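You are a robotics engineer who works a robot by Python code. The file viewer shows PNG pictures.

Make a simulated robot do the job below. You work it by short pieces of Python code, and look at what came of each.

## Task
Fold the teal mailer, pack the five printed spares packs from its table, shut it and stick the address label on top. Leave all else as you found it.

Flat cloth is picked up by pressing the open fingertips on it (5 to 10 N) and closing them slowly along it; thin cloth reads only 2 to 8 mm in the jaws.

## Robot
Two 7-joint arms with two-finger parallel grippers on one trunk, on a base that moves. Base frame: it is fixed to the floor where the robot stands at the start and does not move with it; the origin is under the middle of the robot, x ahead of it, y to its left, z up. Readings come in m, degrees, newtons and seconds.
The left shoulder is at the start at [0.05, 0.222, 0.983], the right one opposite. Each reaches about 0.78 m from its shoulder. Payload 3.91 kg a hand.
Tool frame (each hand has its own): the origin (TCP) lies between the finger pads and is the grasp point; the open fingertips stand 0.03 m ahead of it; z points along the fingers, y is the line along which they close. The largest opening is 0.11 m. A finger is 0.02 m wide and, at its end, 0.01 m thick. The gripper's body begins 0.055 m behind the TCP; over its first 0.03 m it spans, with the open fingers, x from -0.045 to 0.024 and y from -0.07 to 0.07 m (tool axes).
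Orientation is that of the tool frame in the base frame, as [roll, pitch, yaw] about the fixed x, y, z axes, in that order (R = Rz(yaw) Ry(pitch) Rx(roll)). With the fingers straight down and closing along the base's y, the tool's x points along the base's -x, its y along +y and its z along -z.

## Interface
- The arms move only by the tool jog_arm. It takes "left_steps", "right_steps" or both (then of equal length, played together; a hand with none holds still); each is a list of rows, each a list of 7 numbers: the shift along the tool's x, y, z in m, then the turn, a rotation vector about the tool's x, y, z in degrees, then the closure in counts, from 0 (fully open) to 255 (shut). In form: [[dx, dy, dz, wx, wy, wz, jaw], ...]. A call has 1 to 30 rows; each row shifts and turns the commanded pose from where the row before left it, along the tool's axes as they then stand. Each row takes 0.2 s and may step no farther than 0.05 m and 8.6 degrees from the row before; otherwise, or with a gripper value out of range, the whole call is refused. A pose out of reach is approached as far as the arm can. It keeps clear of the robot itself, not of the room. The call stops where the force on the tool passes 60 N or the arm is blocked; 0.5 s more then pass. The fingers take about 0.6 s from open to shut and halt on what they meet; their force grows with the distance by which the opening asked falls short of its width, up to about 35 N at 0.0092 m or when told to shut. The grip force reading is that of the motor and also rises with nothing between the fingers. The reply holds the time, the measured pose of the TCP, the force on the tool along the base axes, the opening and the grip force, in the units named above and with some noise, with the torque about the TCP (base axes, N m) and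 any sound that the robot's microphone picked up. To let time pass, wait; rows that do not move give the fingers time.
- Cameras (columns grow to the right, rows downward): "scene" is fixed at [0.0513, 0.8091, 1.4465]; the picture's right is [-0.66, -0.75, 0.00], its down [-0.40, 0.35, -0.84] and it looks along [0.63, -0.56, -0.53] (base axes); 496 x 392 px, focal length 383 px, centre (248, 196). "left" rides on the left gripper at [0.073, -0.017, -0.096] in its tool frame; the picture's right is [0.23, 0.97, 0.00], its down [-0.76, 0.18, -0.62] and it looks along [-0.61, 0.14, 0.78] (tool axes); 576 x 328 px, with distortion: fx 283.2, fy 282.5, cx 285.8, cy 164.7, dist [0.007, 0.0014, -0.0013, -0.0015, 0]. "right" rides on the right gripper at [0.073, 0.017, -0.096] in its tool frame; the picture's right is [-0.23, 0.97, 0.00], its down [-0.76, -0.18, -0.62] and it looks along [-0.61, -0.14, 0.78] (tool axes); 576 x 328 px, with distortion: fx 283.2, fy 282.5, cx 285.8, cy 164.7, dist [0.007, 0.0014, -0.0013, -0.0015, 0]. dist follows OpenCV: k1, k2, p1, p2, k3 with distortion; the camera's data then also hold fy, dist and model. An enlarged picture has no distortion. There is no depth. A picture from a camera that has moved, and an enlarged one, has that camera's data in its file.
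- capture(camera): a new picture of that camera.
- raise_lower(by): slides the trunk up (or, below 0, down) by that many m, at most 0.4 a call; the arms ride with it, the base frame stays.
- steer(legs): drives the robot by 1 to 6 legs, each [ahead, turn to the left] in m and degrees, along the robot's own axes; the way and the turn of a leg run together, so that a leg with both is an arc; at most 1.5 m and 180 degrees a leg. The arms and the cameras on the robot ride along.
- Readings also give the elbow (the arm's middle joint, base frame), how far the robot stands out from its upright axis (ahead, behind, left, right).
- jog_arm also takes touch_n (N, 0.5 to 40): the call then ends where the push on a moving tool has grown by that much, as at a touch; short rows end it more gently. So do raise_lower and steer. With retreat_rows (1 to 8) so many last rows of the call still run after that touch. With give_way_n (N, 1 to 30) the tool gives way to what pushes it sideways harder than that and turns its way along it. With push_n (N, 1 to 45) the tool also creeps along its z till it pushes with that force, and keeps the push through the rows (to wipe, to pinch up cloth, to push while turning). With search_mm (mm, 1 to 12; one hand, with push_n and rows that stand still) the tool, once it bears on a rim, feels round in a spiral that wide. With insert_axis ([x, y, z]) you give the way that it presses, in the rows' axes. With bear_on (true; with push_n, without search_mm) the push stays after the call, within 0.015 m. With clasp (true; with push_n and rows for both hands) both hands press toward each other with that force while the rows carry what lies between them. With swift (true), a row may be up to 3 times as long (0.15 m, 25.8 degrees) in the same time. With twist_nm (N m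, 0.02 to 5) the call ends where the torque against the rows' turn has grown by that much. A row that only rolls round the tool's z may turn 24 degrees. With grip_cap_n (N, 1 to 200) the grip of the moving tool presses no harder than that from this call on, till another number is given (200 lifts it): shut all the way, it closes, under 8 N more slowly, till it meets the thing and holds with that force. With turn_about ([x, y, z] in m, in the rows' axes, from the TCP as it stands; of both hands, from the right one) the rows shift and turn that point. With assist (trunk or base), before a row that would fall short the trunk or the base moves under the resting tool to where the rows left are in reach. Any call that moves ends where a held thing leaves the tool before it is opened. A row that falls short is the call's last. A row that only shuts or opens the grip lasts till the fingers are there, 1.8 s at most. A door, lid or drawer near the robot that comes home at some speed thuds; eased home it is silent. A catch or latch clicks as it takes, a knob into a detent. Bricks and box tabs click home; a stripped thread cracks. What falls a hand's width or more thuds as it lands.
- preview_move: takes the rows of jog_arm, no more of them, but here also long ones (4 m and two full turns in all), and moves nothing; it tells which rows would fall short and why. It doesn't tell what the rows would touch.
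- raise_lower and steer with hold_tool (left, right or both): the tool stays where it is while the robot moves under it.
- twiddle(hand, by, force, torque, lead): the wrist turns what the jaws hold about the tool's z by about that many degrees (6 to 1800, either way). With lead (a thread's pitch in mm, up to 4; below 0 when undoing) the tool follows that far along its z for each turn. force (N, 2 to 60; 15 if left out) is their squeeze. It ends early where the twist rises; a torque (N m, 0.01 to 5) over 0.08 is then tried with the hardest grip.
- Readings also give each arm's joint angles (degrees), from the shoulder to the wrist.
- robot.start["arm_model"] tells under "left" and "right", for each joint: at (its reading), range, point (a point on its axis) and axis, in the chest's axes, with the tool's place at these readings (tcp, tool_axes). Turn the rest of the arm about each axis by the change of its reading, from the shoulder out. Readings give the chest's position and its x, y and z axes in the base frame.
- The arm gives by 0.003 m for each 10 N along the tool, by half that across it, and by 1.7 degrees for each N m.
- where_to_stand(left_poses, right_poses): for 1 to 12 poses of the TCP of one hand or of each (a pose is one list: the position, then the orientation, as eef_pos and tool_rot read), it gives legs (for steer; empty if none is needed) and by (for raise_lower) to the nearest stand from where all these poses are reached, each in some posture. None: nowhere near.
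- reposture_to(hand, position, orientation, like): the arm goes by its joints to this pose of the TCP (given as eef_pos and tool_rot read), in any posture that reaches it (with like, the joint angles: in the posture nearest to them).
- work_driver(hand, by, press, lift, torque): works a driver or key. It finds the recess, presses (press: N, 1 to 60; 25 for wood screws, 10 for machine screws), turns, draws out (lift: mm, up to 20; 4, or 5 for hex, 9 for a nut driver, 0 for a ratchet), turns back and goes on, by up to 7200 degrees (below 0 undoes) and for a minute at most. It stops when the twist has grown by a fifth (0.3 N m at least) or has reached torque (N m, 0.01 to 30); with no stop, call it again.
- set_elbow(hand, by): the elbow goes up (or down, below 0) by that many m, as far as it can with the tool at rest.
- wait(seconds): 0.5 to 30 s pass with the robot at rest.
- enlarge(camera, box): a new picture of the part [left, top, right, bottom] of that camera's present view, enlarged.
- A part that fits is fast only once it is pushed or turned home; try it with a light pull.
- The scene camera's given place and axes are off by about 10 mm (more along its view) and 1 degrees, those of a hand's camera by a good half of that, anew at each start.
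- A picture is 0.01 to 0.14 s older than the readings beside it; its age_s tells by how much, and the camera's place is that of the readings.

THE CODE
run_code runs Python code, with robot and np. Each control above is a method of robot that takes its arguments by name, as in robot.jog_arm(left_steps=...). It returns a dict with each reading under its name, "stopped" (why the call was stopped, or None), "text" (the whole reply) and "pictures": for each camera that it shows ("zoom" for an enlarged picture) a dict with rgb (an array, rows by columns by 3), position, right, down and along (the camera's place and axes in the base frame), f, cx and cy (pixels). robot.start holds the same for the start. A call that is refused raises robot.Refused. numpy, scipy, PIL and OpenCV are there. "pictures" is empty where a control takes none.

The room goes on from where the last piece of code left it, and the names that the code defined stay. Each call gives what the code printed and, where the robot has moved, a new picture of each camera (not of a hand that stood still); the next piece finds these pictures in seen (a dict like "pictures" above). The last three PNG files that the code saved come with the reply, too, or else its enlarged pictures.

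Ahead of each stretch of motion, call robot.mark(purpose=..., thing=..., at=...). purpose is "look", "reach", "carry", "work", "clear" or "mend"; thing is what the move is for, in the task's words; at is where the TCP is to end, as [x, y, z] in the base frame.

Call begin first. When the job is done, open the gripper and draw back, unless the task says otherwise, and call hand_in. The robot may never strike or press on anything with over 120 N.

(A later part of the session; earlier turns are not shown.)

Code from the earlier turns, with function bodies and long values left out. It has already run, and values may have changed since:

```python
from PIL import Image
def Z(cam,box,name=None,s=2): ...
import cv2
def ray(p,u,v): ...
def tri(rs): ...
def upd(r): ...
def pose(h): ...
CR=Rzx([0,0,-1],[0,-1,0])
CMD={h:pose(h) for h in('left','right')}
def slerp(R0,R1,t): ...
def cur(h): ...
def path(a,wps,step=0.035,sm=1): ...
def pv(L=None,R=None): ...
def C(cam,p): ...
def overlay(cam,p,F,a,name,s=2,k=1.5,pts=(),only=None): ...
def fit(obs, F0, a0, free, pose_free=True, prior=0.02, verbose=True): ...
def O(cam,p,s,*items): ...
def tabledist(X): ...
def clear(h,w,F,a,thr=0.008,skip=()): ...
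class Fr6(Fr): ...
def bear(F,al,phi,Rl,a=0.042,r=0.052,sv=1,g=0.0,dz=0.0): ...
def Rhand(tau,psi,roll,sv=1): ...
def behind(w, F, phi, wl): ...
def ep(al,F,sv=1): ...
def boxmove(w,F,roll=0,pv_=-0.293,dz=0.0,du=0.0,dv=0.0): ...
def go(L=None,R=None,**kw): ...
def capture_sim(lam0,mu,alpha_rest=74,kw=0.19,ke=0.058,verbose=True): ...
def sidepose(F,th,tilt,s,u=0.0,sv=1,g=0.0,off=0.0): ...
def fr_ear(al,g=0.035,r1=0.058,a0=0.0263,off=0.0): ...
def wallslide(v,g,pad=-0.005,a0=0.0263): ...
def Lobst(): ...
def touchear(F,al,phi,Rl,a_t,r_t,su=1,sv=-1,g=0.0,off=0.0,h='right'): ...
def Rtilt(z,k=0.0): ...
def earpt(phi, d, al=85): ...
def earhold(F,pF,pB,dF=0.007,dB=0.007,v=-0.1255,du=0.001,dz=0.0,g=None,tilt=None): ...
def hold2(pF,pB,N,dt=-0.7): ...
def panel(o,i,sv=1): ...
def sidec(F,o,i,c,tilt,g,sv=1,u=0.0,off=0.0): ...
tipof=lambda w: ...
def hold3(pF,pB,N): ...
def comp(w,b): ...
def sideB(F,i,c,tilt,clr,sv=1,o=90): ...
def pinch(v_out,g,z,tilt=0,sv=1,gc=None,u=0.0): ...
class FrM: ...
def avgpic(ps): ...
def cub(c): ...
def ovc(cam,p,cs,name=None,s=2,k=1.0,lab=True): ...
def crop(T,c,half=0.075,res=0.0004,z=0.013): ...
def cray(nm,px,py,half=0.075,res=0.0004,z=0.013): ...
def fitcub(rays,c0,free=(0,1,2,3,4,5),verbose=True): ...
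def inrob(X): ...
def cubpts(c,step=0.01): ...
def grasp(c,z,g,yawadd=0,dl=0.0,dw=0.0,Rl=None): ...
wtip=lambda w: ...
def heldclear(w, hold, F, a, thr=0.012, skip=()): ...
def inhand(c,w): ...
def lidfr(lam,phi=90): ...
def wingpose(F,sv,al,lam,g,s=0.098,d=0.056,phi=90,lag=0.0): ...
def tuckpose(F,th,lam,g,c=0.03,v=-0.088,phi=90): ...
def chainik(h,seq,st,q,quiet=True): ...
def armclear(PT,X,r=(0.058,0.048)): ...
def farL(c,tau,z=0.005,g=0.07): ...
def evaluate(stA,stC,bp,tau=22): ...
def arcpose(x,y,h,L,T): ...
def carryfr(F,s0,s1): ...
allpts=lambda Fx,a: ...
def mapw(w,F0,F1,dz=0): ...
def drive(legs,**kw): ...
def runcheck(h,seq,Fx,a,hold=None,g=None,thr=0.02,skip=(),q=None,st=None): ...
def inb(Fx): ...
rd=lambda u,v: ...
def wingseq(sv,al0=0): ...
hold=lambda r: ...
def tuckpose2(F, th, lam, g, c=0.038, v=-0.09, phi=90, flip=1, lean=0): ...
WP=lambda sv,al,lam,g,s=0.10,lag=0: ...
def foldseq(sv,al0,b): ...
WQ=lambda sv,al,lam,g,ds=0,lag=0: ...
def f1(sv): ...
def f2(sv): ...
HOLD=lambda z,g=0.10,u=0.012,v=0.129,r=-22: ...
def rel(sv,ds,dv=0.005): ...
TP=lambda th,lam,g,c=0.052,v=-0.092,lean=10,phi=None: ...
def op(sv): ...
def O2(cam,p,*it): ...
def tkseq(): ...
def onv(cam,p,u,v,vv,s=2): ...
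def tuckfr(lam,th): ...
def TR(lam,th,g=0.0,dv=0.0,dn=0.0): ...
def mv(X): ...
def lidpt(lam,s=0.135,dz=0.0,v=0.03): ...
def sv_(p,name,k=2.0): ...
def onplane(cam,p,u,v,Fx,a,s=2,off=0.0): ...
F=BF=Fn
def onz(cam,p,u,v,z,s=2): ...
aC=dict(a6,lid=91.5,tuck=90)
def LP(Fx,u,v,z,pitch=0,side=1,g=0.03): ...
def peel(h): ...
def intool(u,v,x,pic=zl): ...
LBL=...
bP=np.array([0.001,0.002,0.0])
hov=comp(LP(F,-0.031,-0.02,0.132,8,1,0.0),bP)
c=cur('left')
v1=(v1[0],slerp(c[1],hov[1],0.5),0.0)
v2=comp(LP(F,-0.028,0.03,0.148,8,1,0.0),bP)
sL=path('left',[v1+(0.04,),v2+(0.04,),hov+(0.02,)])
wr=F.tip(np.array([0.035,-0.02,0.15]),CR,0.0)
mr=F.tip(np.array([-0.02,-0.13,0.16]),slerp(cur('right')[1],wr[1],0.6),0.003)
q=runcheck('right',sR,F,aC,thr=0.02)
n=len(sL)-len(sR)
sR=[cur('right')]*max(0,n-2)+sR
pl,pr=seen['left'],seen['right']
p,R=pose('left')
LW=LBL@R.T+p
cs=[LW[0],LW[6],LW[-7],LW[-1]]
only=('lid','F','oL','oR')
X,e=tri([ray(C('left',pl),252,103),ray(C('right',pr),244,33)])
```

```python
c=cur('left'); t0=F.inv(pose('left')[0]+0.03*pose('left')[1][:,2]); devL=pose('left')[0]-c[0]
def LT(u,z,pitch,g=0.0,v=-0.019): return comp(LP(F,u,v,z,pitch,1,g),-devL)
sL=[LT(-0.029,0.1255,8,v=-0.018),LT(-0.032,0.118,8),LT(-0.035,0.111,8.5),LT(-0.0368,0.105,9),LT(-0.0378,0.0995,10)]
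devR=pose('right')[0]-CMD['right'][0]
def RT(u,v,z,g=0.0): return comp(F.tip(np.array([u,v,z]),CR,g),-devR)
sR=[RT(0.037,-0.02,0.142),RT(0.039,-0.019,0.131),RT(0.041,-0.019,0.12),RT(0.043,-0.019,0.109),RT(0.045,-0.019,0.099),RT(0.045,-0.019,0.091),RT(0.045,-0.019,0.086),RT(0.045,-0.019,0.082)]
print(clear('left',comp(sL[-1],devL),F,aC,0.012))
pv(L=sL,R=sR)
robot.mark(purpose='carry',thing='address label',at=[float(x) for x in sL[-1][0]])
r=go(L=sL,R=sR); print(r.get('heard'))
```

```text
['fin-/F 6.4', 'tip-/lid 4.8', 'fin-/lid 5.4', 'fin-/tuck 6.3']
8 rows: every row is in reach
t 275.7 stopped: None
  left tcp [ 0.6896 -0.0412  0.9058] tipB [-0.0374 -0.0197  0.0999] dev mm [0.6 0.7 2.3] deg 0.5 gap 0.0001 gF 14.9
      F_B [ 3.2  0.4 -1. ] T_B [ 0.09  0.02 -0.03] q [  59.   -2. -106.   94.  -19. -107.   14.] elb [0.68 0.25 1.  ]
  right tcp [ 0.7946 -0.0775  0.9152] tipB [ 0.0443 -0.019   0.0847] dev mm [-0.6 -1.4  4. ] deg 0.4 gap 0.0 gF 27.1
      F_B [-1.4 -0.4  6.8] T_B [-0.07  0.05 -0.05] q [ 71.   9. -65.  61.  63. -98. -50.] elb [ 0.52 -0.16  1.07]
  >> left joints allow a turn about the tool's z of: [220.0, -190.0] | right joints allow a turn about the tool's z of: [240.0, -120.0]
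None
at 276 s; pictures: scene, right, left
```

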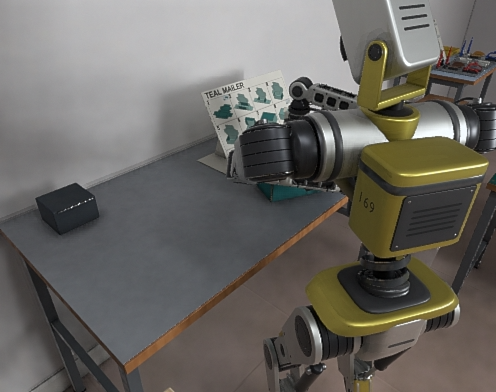

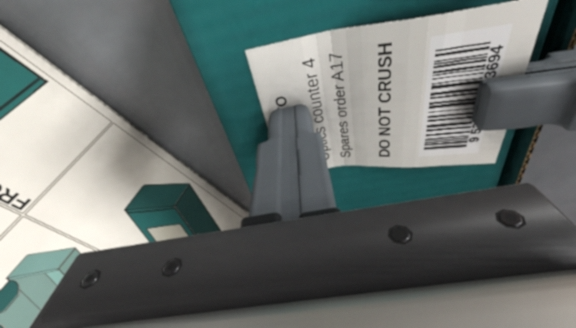

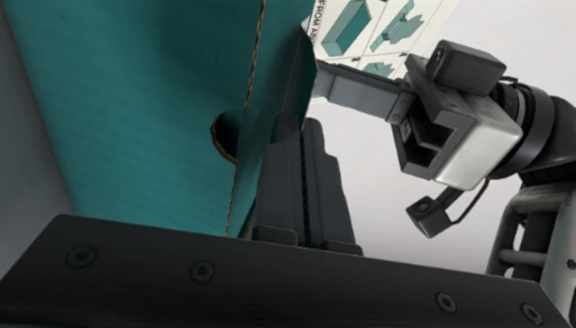

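```python
zr=Z('right',[220,0,576,200]); sv_(zr,'a.png',1.1)
zl=Z('left',[240,0,380,130]); sv_(zl,'b.png',2.5)
```

```text
at 276 s; pictures: a.png, b.png
```

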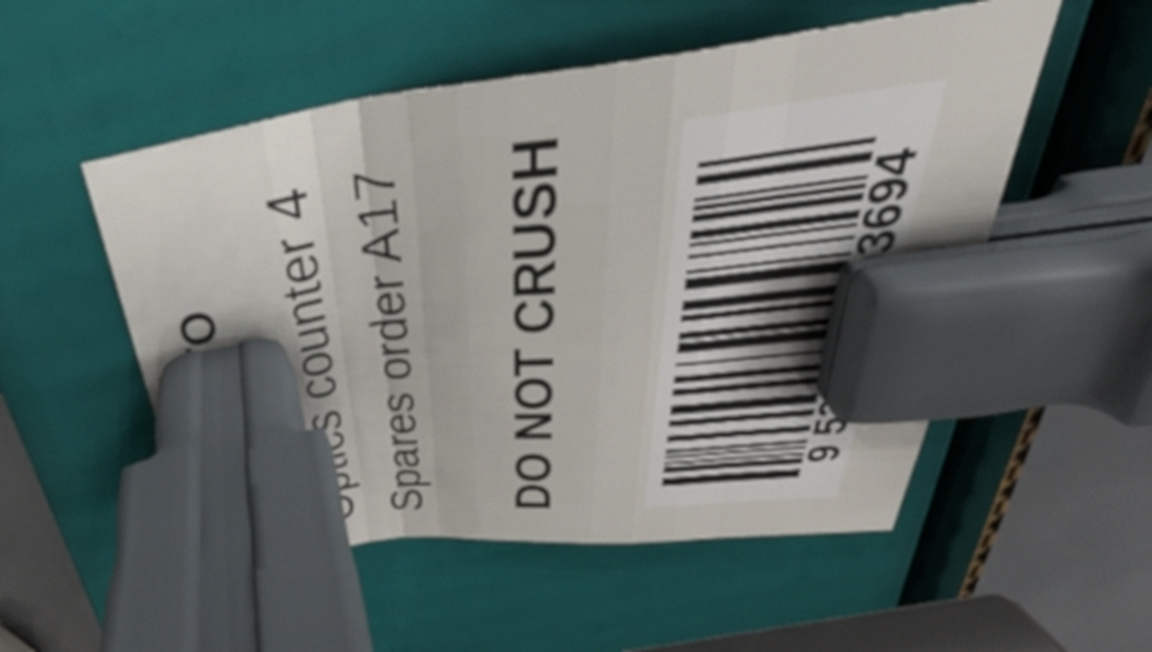

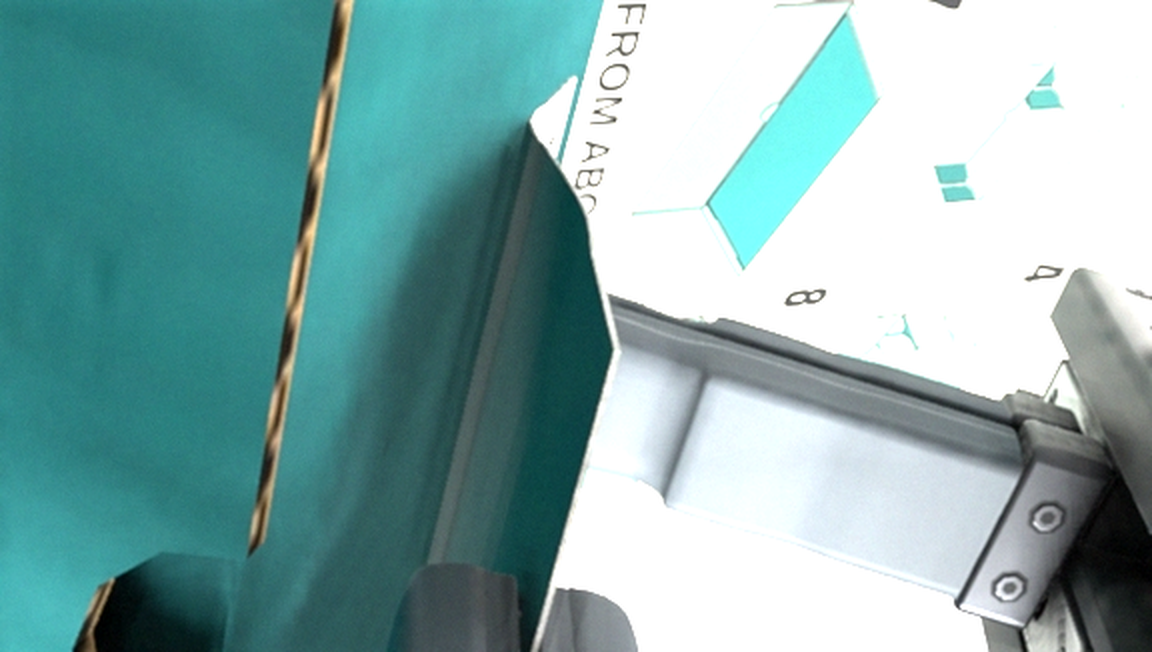

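```python
c=cur('left'); yt=c[1][:,1]; zt=c[1][:,2]
o1=(c[0]+yt*0.0045,c[1],0.009)
outL=[(o1[0]-zt*d,c[1],0.009) for d in (0.008,0.018,0.03)]
rest=LP(F,-0.095,0.16,0.175,15,1,0.07)
sL=[o1,o1]+outL+path(outL[-1],[(outL[-1][0]-zt*0.018+[0,0,0.012],c[1],0.02,0.02),rest])
runcheck('left',[comp(w,devL) for w in sL[2:]],F,aC,thr=0.008)
cR=cur('right'); sR=[(cR[0]+[0,0,-0.0025],cR[1],0.0)]
pv(L=sL,R=sR)
robot.mark(purpose='clear',thing='address label',at=[float(x) for x in rest[0]])
r=go(L=sL,R=sR); print(r.get('heard'))
zr=Z('right',[220,0,576,200]); sv_(zr,'a.png',1.1)
```

```text
[ 0.711 -0.048  0.105] e 0.000 arm 0.123 0.294 ['fin-/F 6.4', 'tip-/lid 6.4', 'fin-/lid 6.8', 'fin-/tuck 6.8']
[ 0.701 -0.045  0.107] e 0.000 arm 0.13 0.3 ['fin-/F 7.0']
rows 11 margins [ 94.  22.  49.   1. 117.  10. 149.] d 0.223 0.422
13 rows: every row is in reach
t 279.4 stopped: None
  left tcp [0.6986 0.148  0.9832] tipB [-0.0923  0.1616  0.1749] dev mm [ 3.2  0.7 -0. ] deg 0.5 gap 0.0692 gF 0.1
      F_B [-0.9  0.  -0.1] T_B [-0.05  0.    0.  ] q [  32.   31.  -78.  143.  -38. -106.  -19.] elb [0.65 0.45 0.94]
  right tcp [ 0.7946 -0.0774  0.915 ] tipB [ 0.0444 -0.0189  0.0845] dev mm [-0.6 -1.3  6.3] deg 0.5 gap 0.0 gF 27.0
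      F_B [-1.  -1.8  9.9] T_B [-0.04  0.02  0.  ] q [ 71.   9. -65.  61.  63. -98. -50.] elb [ 0.52 -0.16  1.07]
  >> left joints allow a turn about the tool's z of: [170.0, -140.0] | right joints allow a turn about the tool's z of: [250.0, -120.0]
None
at 279 s; pictures: scene, left, a.png
```

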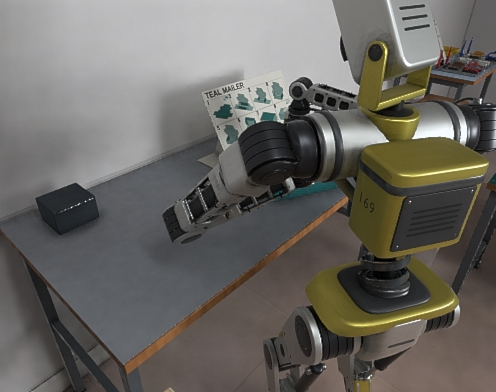

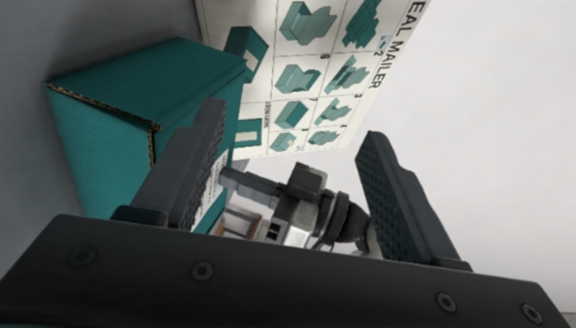

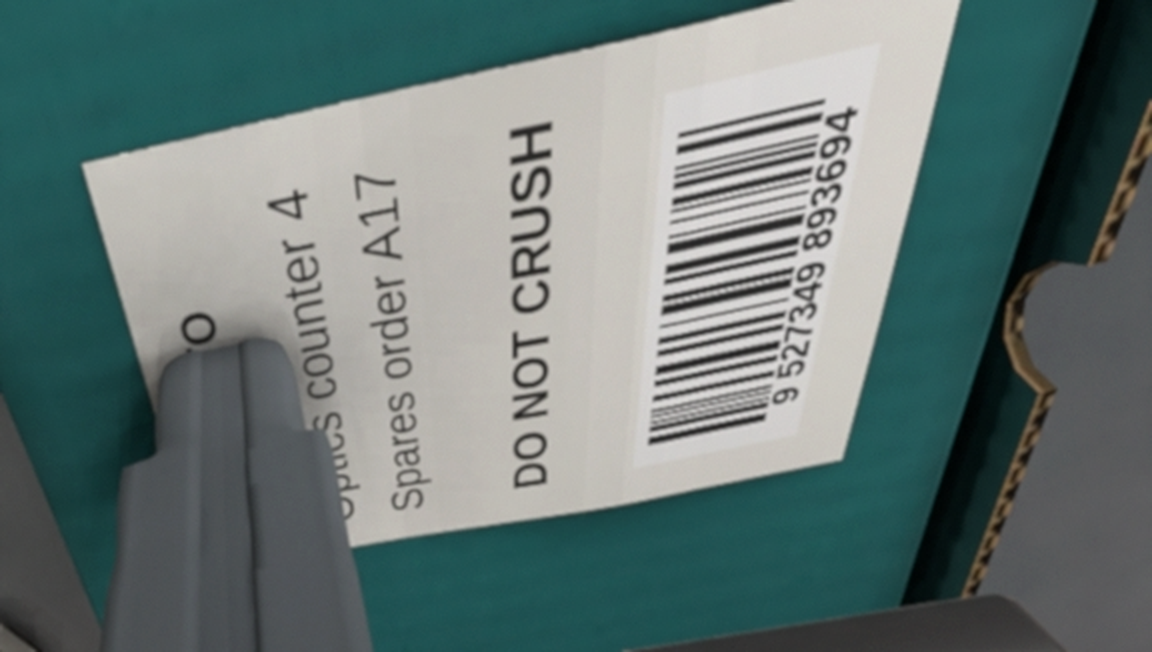

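```python
for nm,u,v in(('far R',82,163),('near L',843,460)): print(nm,np.round(F.inv(onz('right',zr,u,v,0.0845)),4))
cR=cur('right'); t=F.inv(cR[0]+0.03*cR[1][:,2]); print(t)
def RC(u,z): return F.tip(np.array([u,t[1],z]),CR,0.0)
sR=[RC(0.044,0.089),RC(0.028,0.094),RC(0.007,0.092),RC(0.003,0.085),RC(0.003,0.0775),RC(0.003,0.0765),RC(0.003,0.0765),RC(0.003,0.0765),
    RC(0.002,0.088),RC(-0.016,0.093),RC(-0.037,0.091),RC(-0.041,0.084),RC(-0.041,0.0765),RC(-0.041,0.075),RC(-0.041,0.075),RC(-0.041,0.075)]
pv(R=sR)
robot.mark(purpose='work',thing='address label',at=[float(x) for x in sR[7][0]])
r=go(R=sR[:8]); print(r.get('heard'))
robot.mark(purpose='work',thing='address label',at=[float(x) for x in sR[-1][0]])
r=go(R=sR[8:]); print(r.get('heard'))
zr=Z('right',[0,0,450,230]); sv_(zr,'a.png',1.1)
```

```text
far R [ 0.0576 -0.0582  0.0845]
near L [-0.0526  0.0169  0.0845]
[ 0.0442 -0.0176  0.0783]
16 rows: every row is in reach
t 281.1 stopped: None
  right tcp [ 0.7567 -0.0637  0.9138] tipB [ 0.004  -0.0186  0.0833] dev mm [ 0.4 -1.3  6.8] deg 0.4 gap 0.0 gF 27.3
      F_B [-2.2 -1.1 11.6] T_B [-0.05  0.05  0.  ] q [  68.   15.  -66.   77.   64. -101.  -41.] elb [ 0.5  -0.18  1.06]
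  >> right joints allow a turn about the tool's z of: [220.0, -130.0]
None
t 282.8 stopped: None
  right tcp [ 0.7139 -0.0494  0.9121] tipB [-0.0411 -0.0193  0.0816] dev mm [-0.9 -1.6  6.6] deg 0.5 gap 0.0 gF 27.8
      F_B [-1.6 -0.9 11.8] T_B [-0.08 -0.07 -0.03] q [  66.   21.  -68.   90.   67. -101.  -33.] elb [ 0.48 -0.21  1.05]
  >> right joints allow a turn about the tool's z of: [210.0, -140.0]
None
at 283 s; pictures: scene, right, a.png
```

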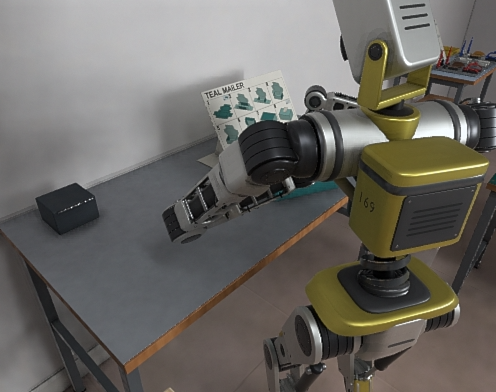

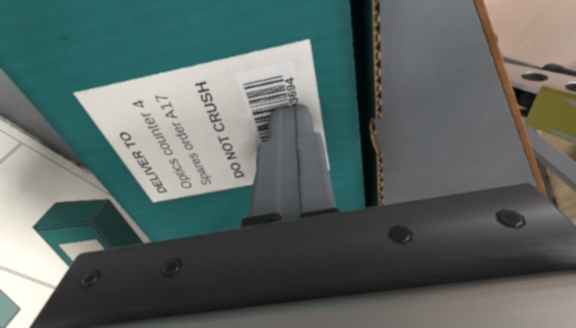

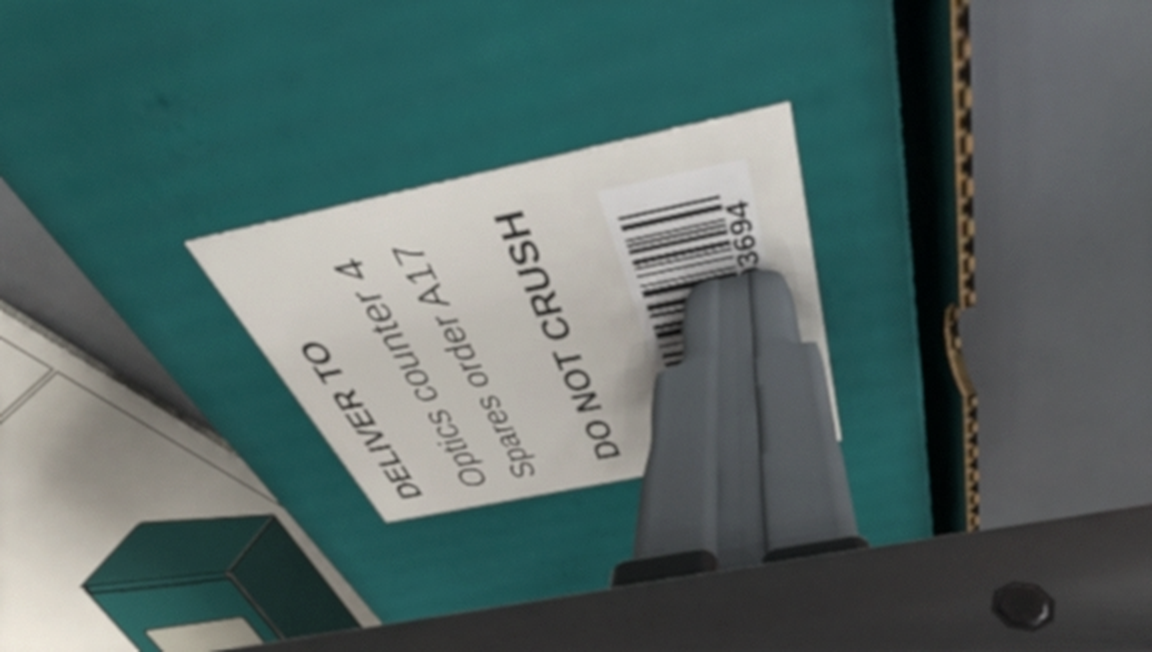

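```python
cR=cur('right')
restR=F.tip(np.array([-0.04,-0.13,0.21]),CR,0.08)
sR=path('right',[(cR[0]+[0,0,0.04],cR[1],0.0,0.02),restR])
pv(R=sR)
robot.mark(purpose='clear',thing='address label',at=[float(x) for x in restR[0]])
r=go(R=sR); print(r.get('heard'))
zr=Z('right',[120,0,460,230]); sv_(zr,'a.png',1.2)
zl=Z('left',[20,20,300,230]); sv_(zl,'b.png',1.8)
```

```text
7 rows: every row is in reach
t 284.8 stopped: None
  right tcp [ 0.6763 -0.1529  1.0408] tipB [-0.0422 -0.1294  0.2103] dev mm [-2.1  1.3  0.3] deg 0.4 gap 0.08 gF 0.0
      F_B [ 0.4 -0.8 -0.1] T_B [ 0.01  0.   -0.01] q [  90.   39.  -76.   94.   91. -103.  -40.] elb [ 0.42 -0.28  1.16]
  >> right joints allow a turn about the tool's z of: [210.0, -130.0]
None
at 285 s; pictures: scene, right, a.png, b.png
```

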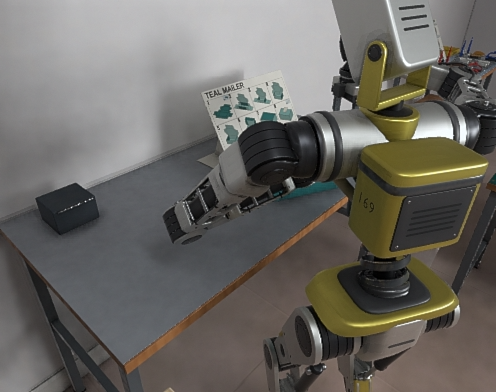

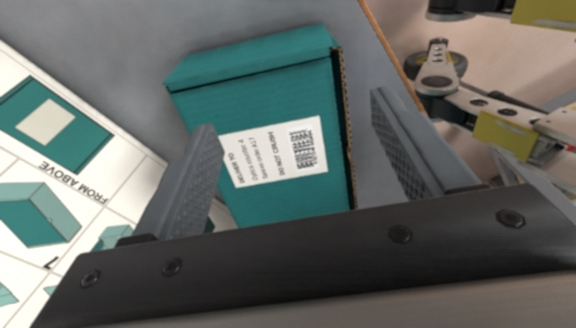

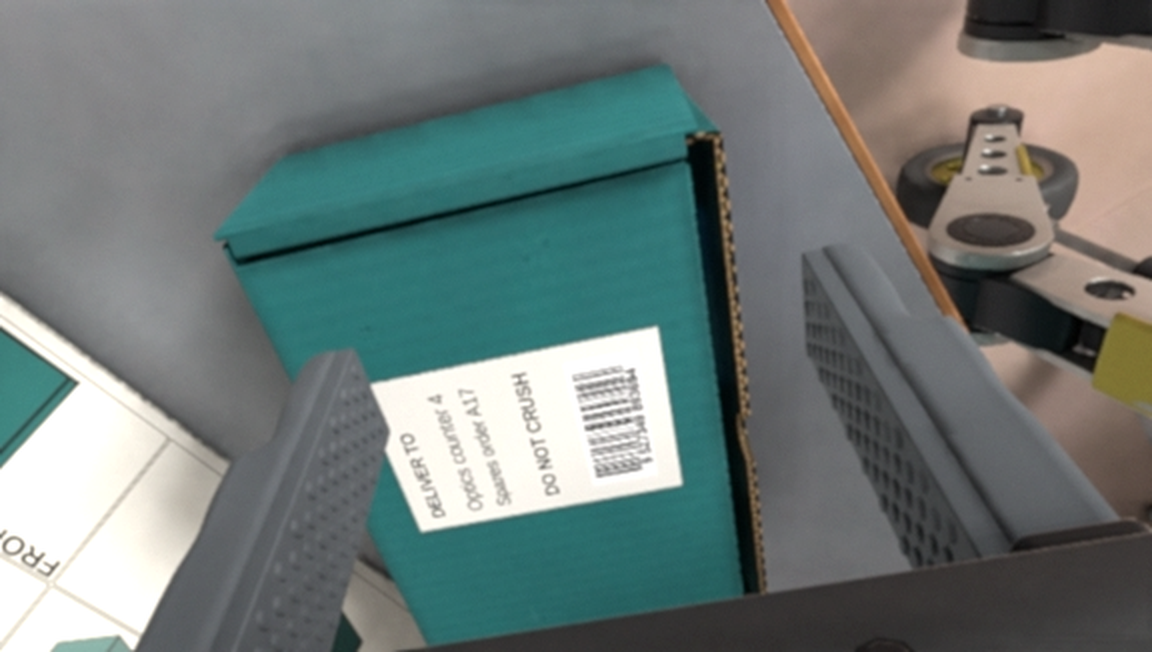

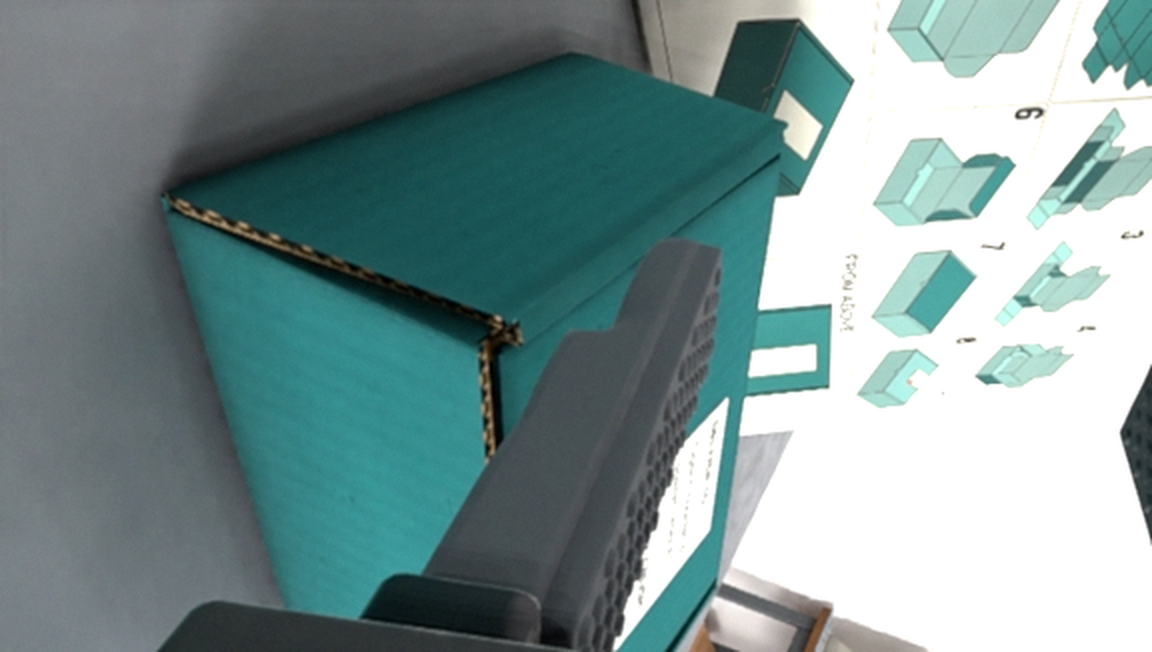

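```python
z0=zr
r=upd(robot.wait(seconds=4)); print(r.get('heard'))
z1=Z('right',[120,0,460,230])
obs=O('right',z1,2,(690,165,('lid',1)),(237,265,('lid',0)),(742,590,('lid',1,2)),(718,135,('F',1)),(762,585,('F',1,2)),(215,238,(0.08,-0.124,0.086)),(668,66,(-0.08,-0.124,0.001)),(287,156,(0.08,-0.124,0.001)))
Fn,an=fit(obs,F,aC,['F','lid'],prior=0.004)
a=cv2.cvtColor(z0['rgb'],cv2.COLOR_RGB2GRAY).astype(np.float32); b=cv2.cvtColor(z1['rgb'],cv2.COLOR_RGB2GRAY).astype(np.float32)
print('shift lid',cv2.phaseCorrelate(a[140:280,200:380],b[140:280,200:380])[0],'shift wall',cv2.phaseCorrelate(a[20:110,200:380],b[20:110,200:380])[0])
print('edge margin',tabledist(np.array([Fn.p(u,v,0) for u in(-.085,.08) for v in(-.124,.124)])))
sv_(z1,'a.png',1.2)
now=robot.capture(camera='scene')['pictures']['scene']['rgb']; st=robot.start['pictures']['scene']['rgb']
Image.fromarray(np.hstack([st,now])).resize((1488,588),Image.LANCZOS).save('b.png')
```

```text
None
pose [  0.7604  -0.0445 -19.5879] {'F': 86.2, 'B': 89.3, 'eFL': 90, 'eBL': 90, 'eFR': 90, 'eBR': 90, 'oL': 90, 'iL': 180, 'oR': 90, 'iR': 180, 'wL': 88.7, 'wR': 88.8, 'lid': 91.4, 'tuck': 90} res mm [ 0.9 -0.6 -0.1 -1.7  0.6  0.3 -0.1 -0.3 -0.5  0.4 -1.5  1.7  0.3  0.5]
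shift lid (0.17376100837500985, 0.6879551730079214) shift wall (0.34928899183577755, 0.5644342316896882)
edge margin [0.0405 0.1476 0.1894 0.2965]
at 289 s; pictures: scene, a.png, b.png
```

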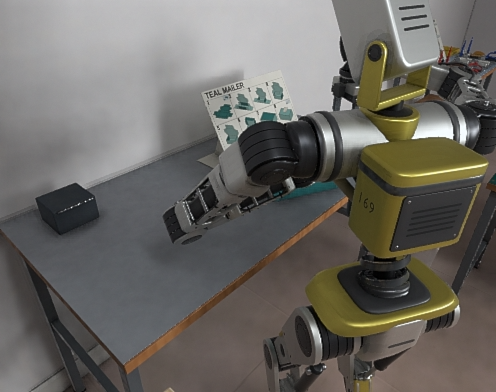

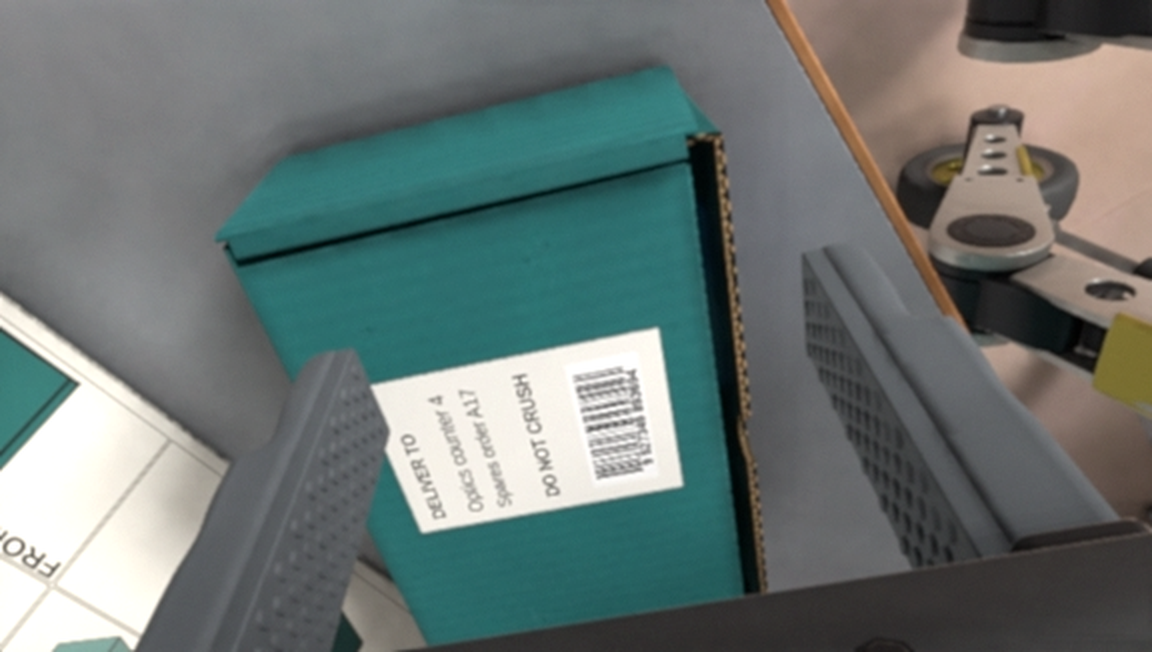

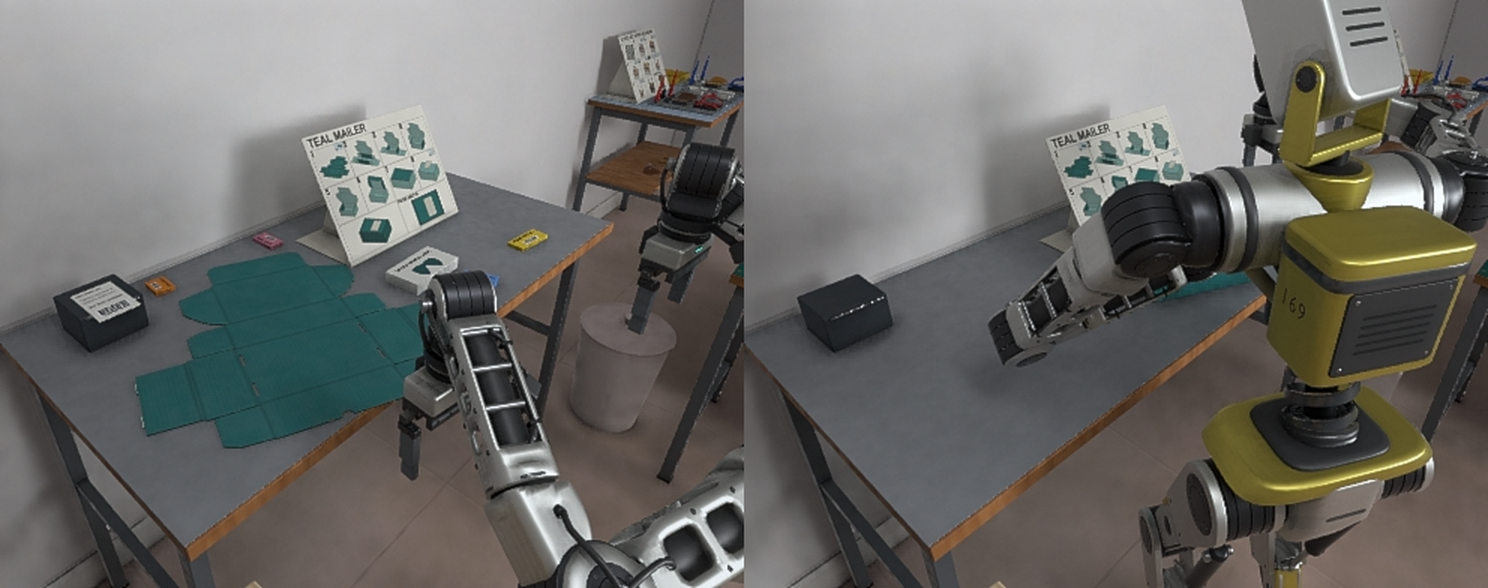

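Request:
hand_in()

```text
Handed in.
```

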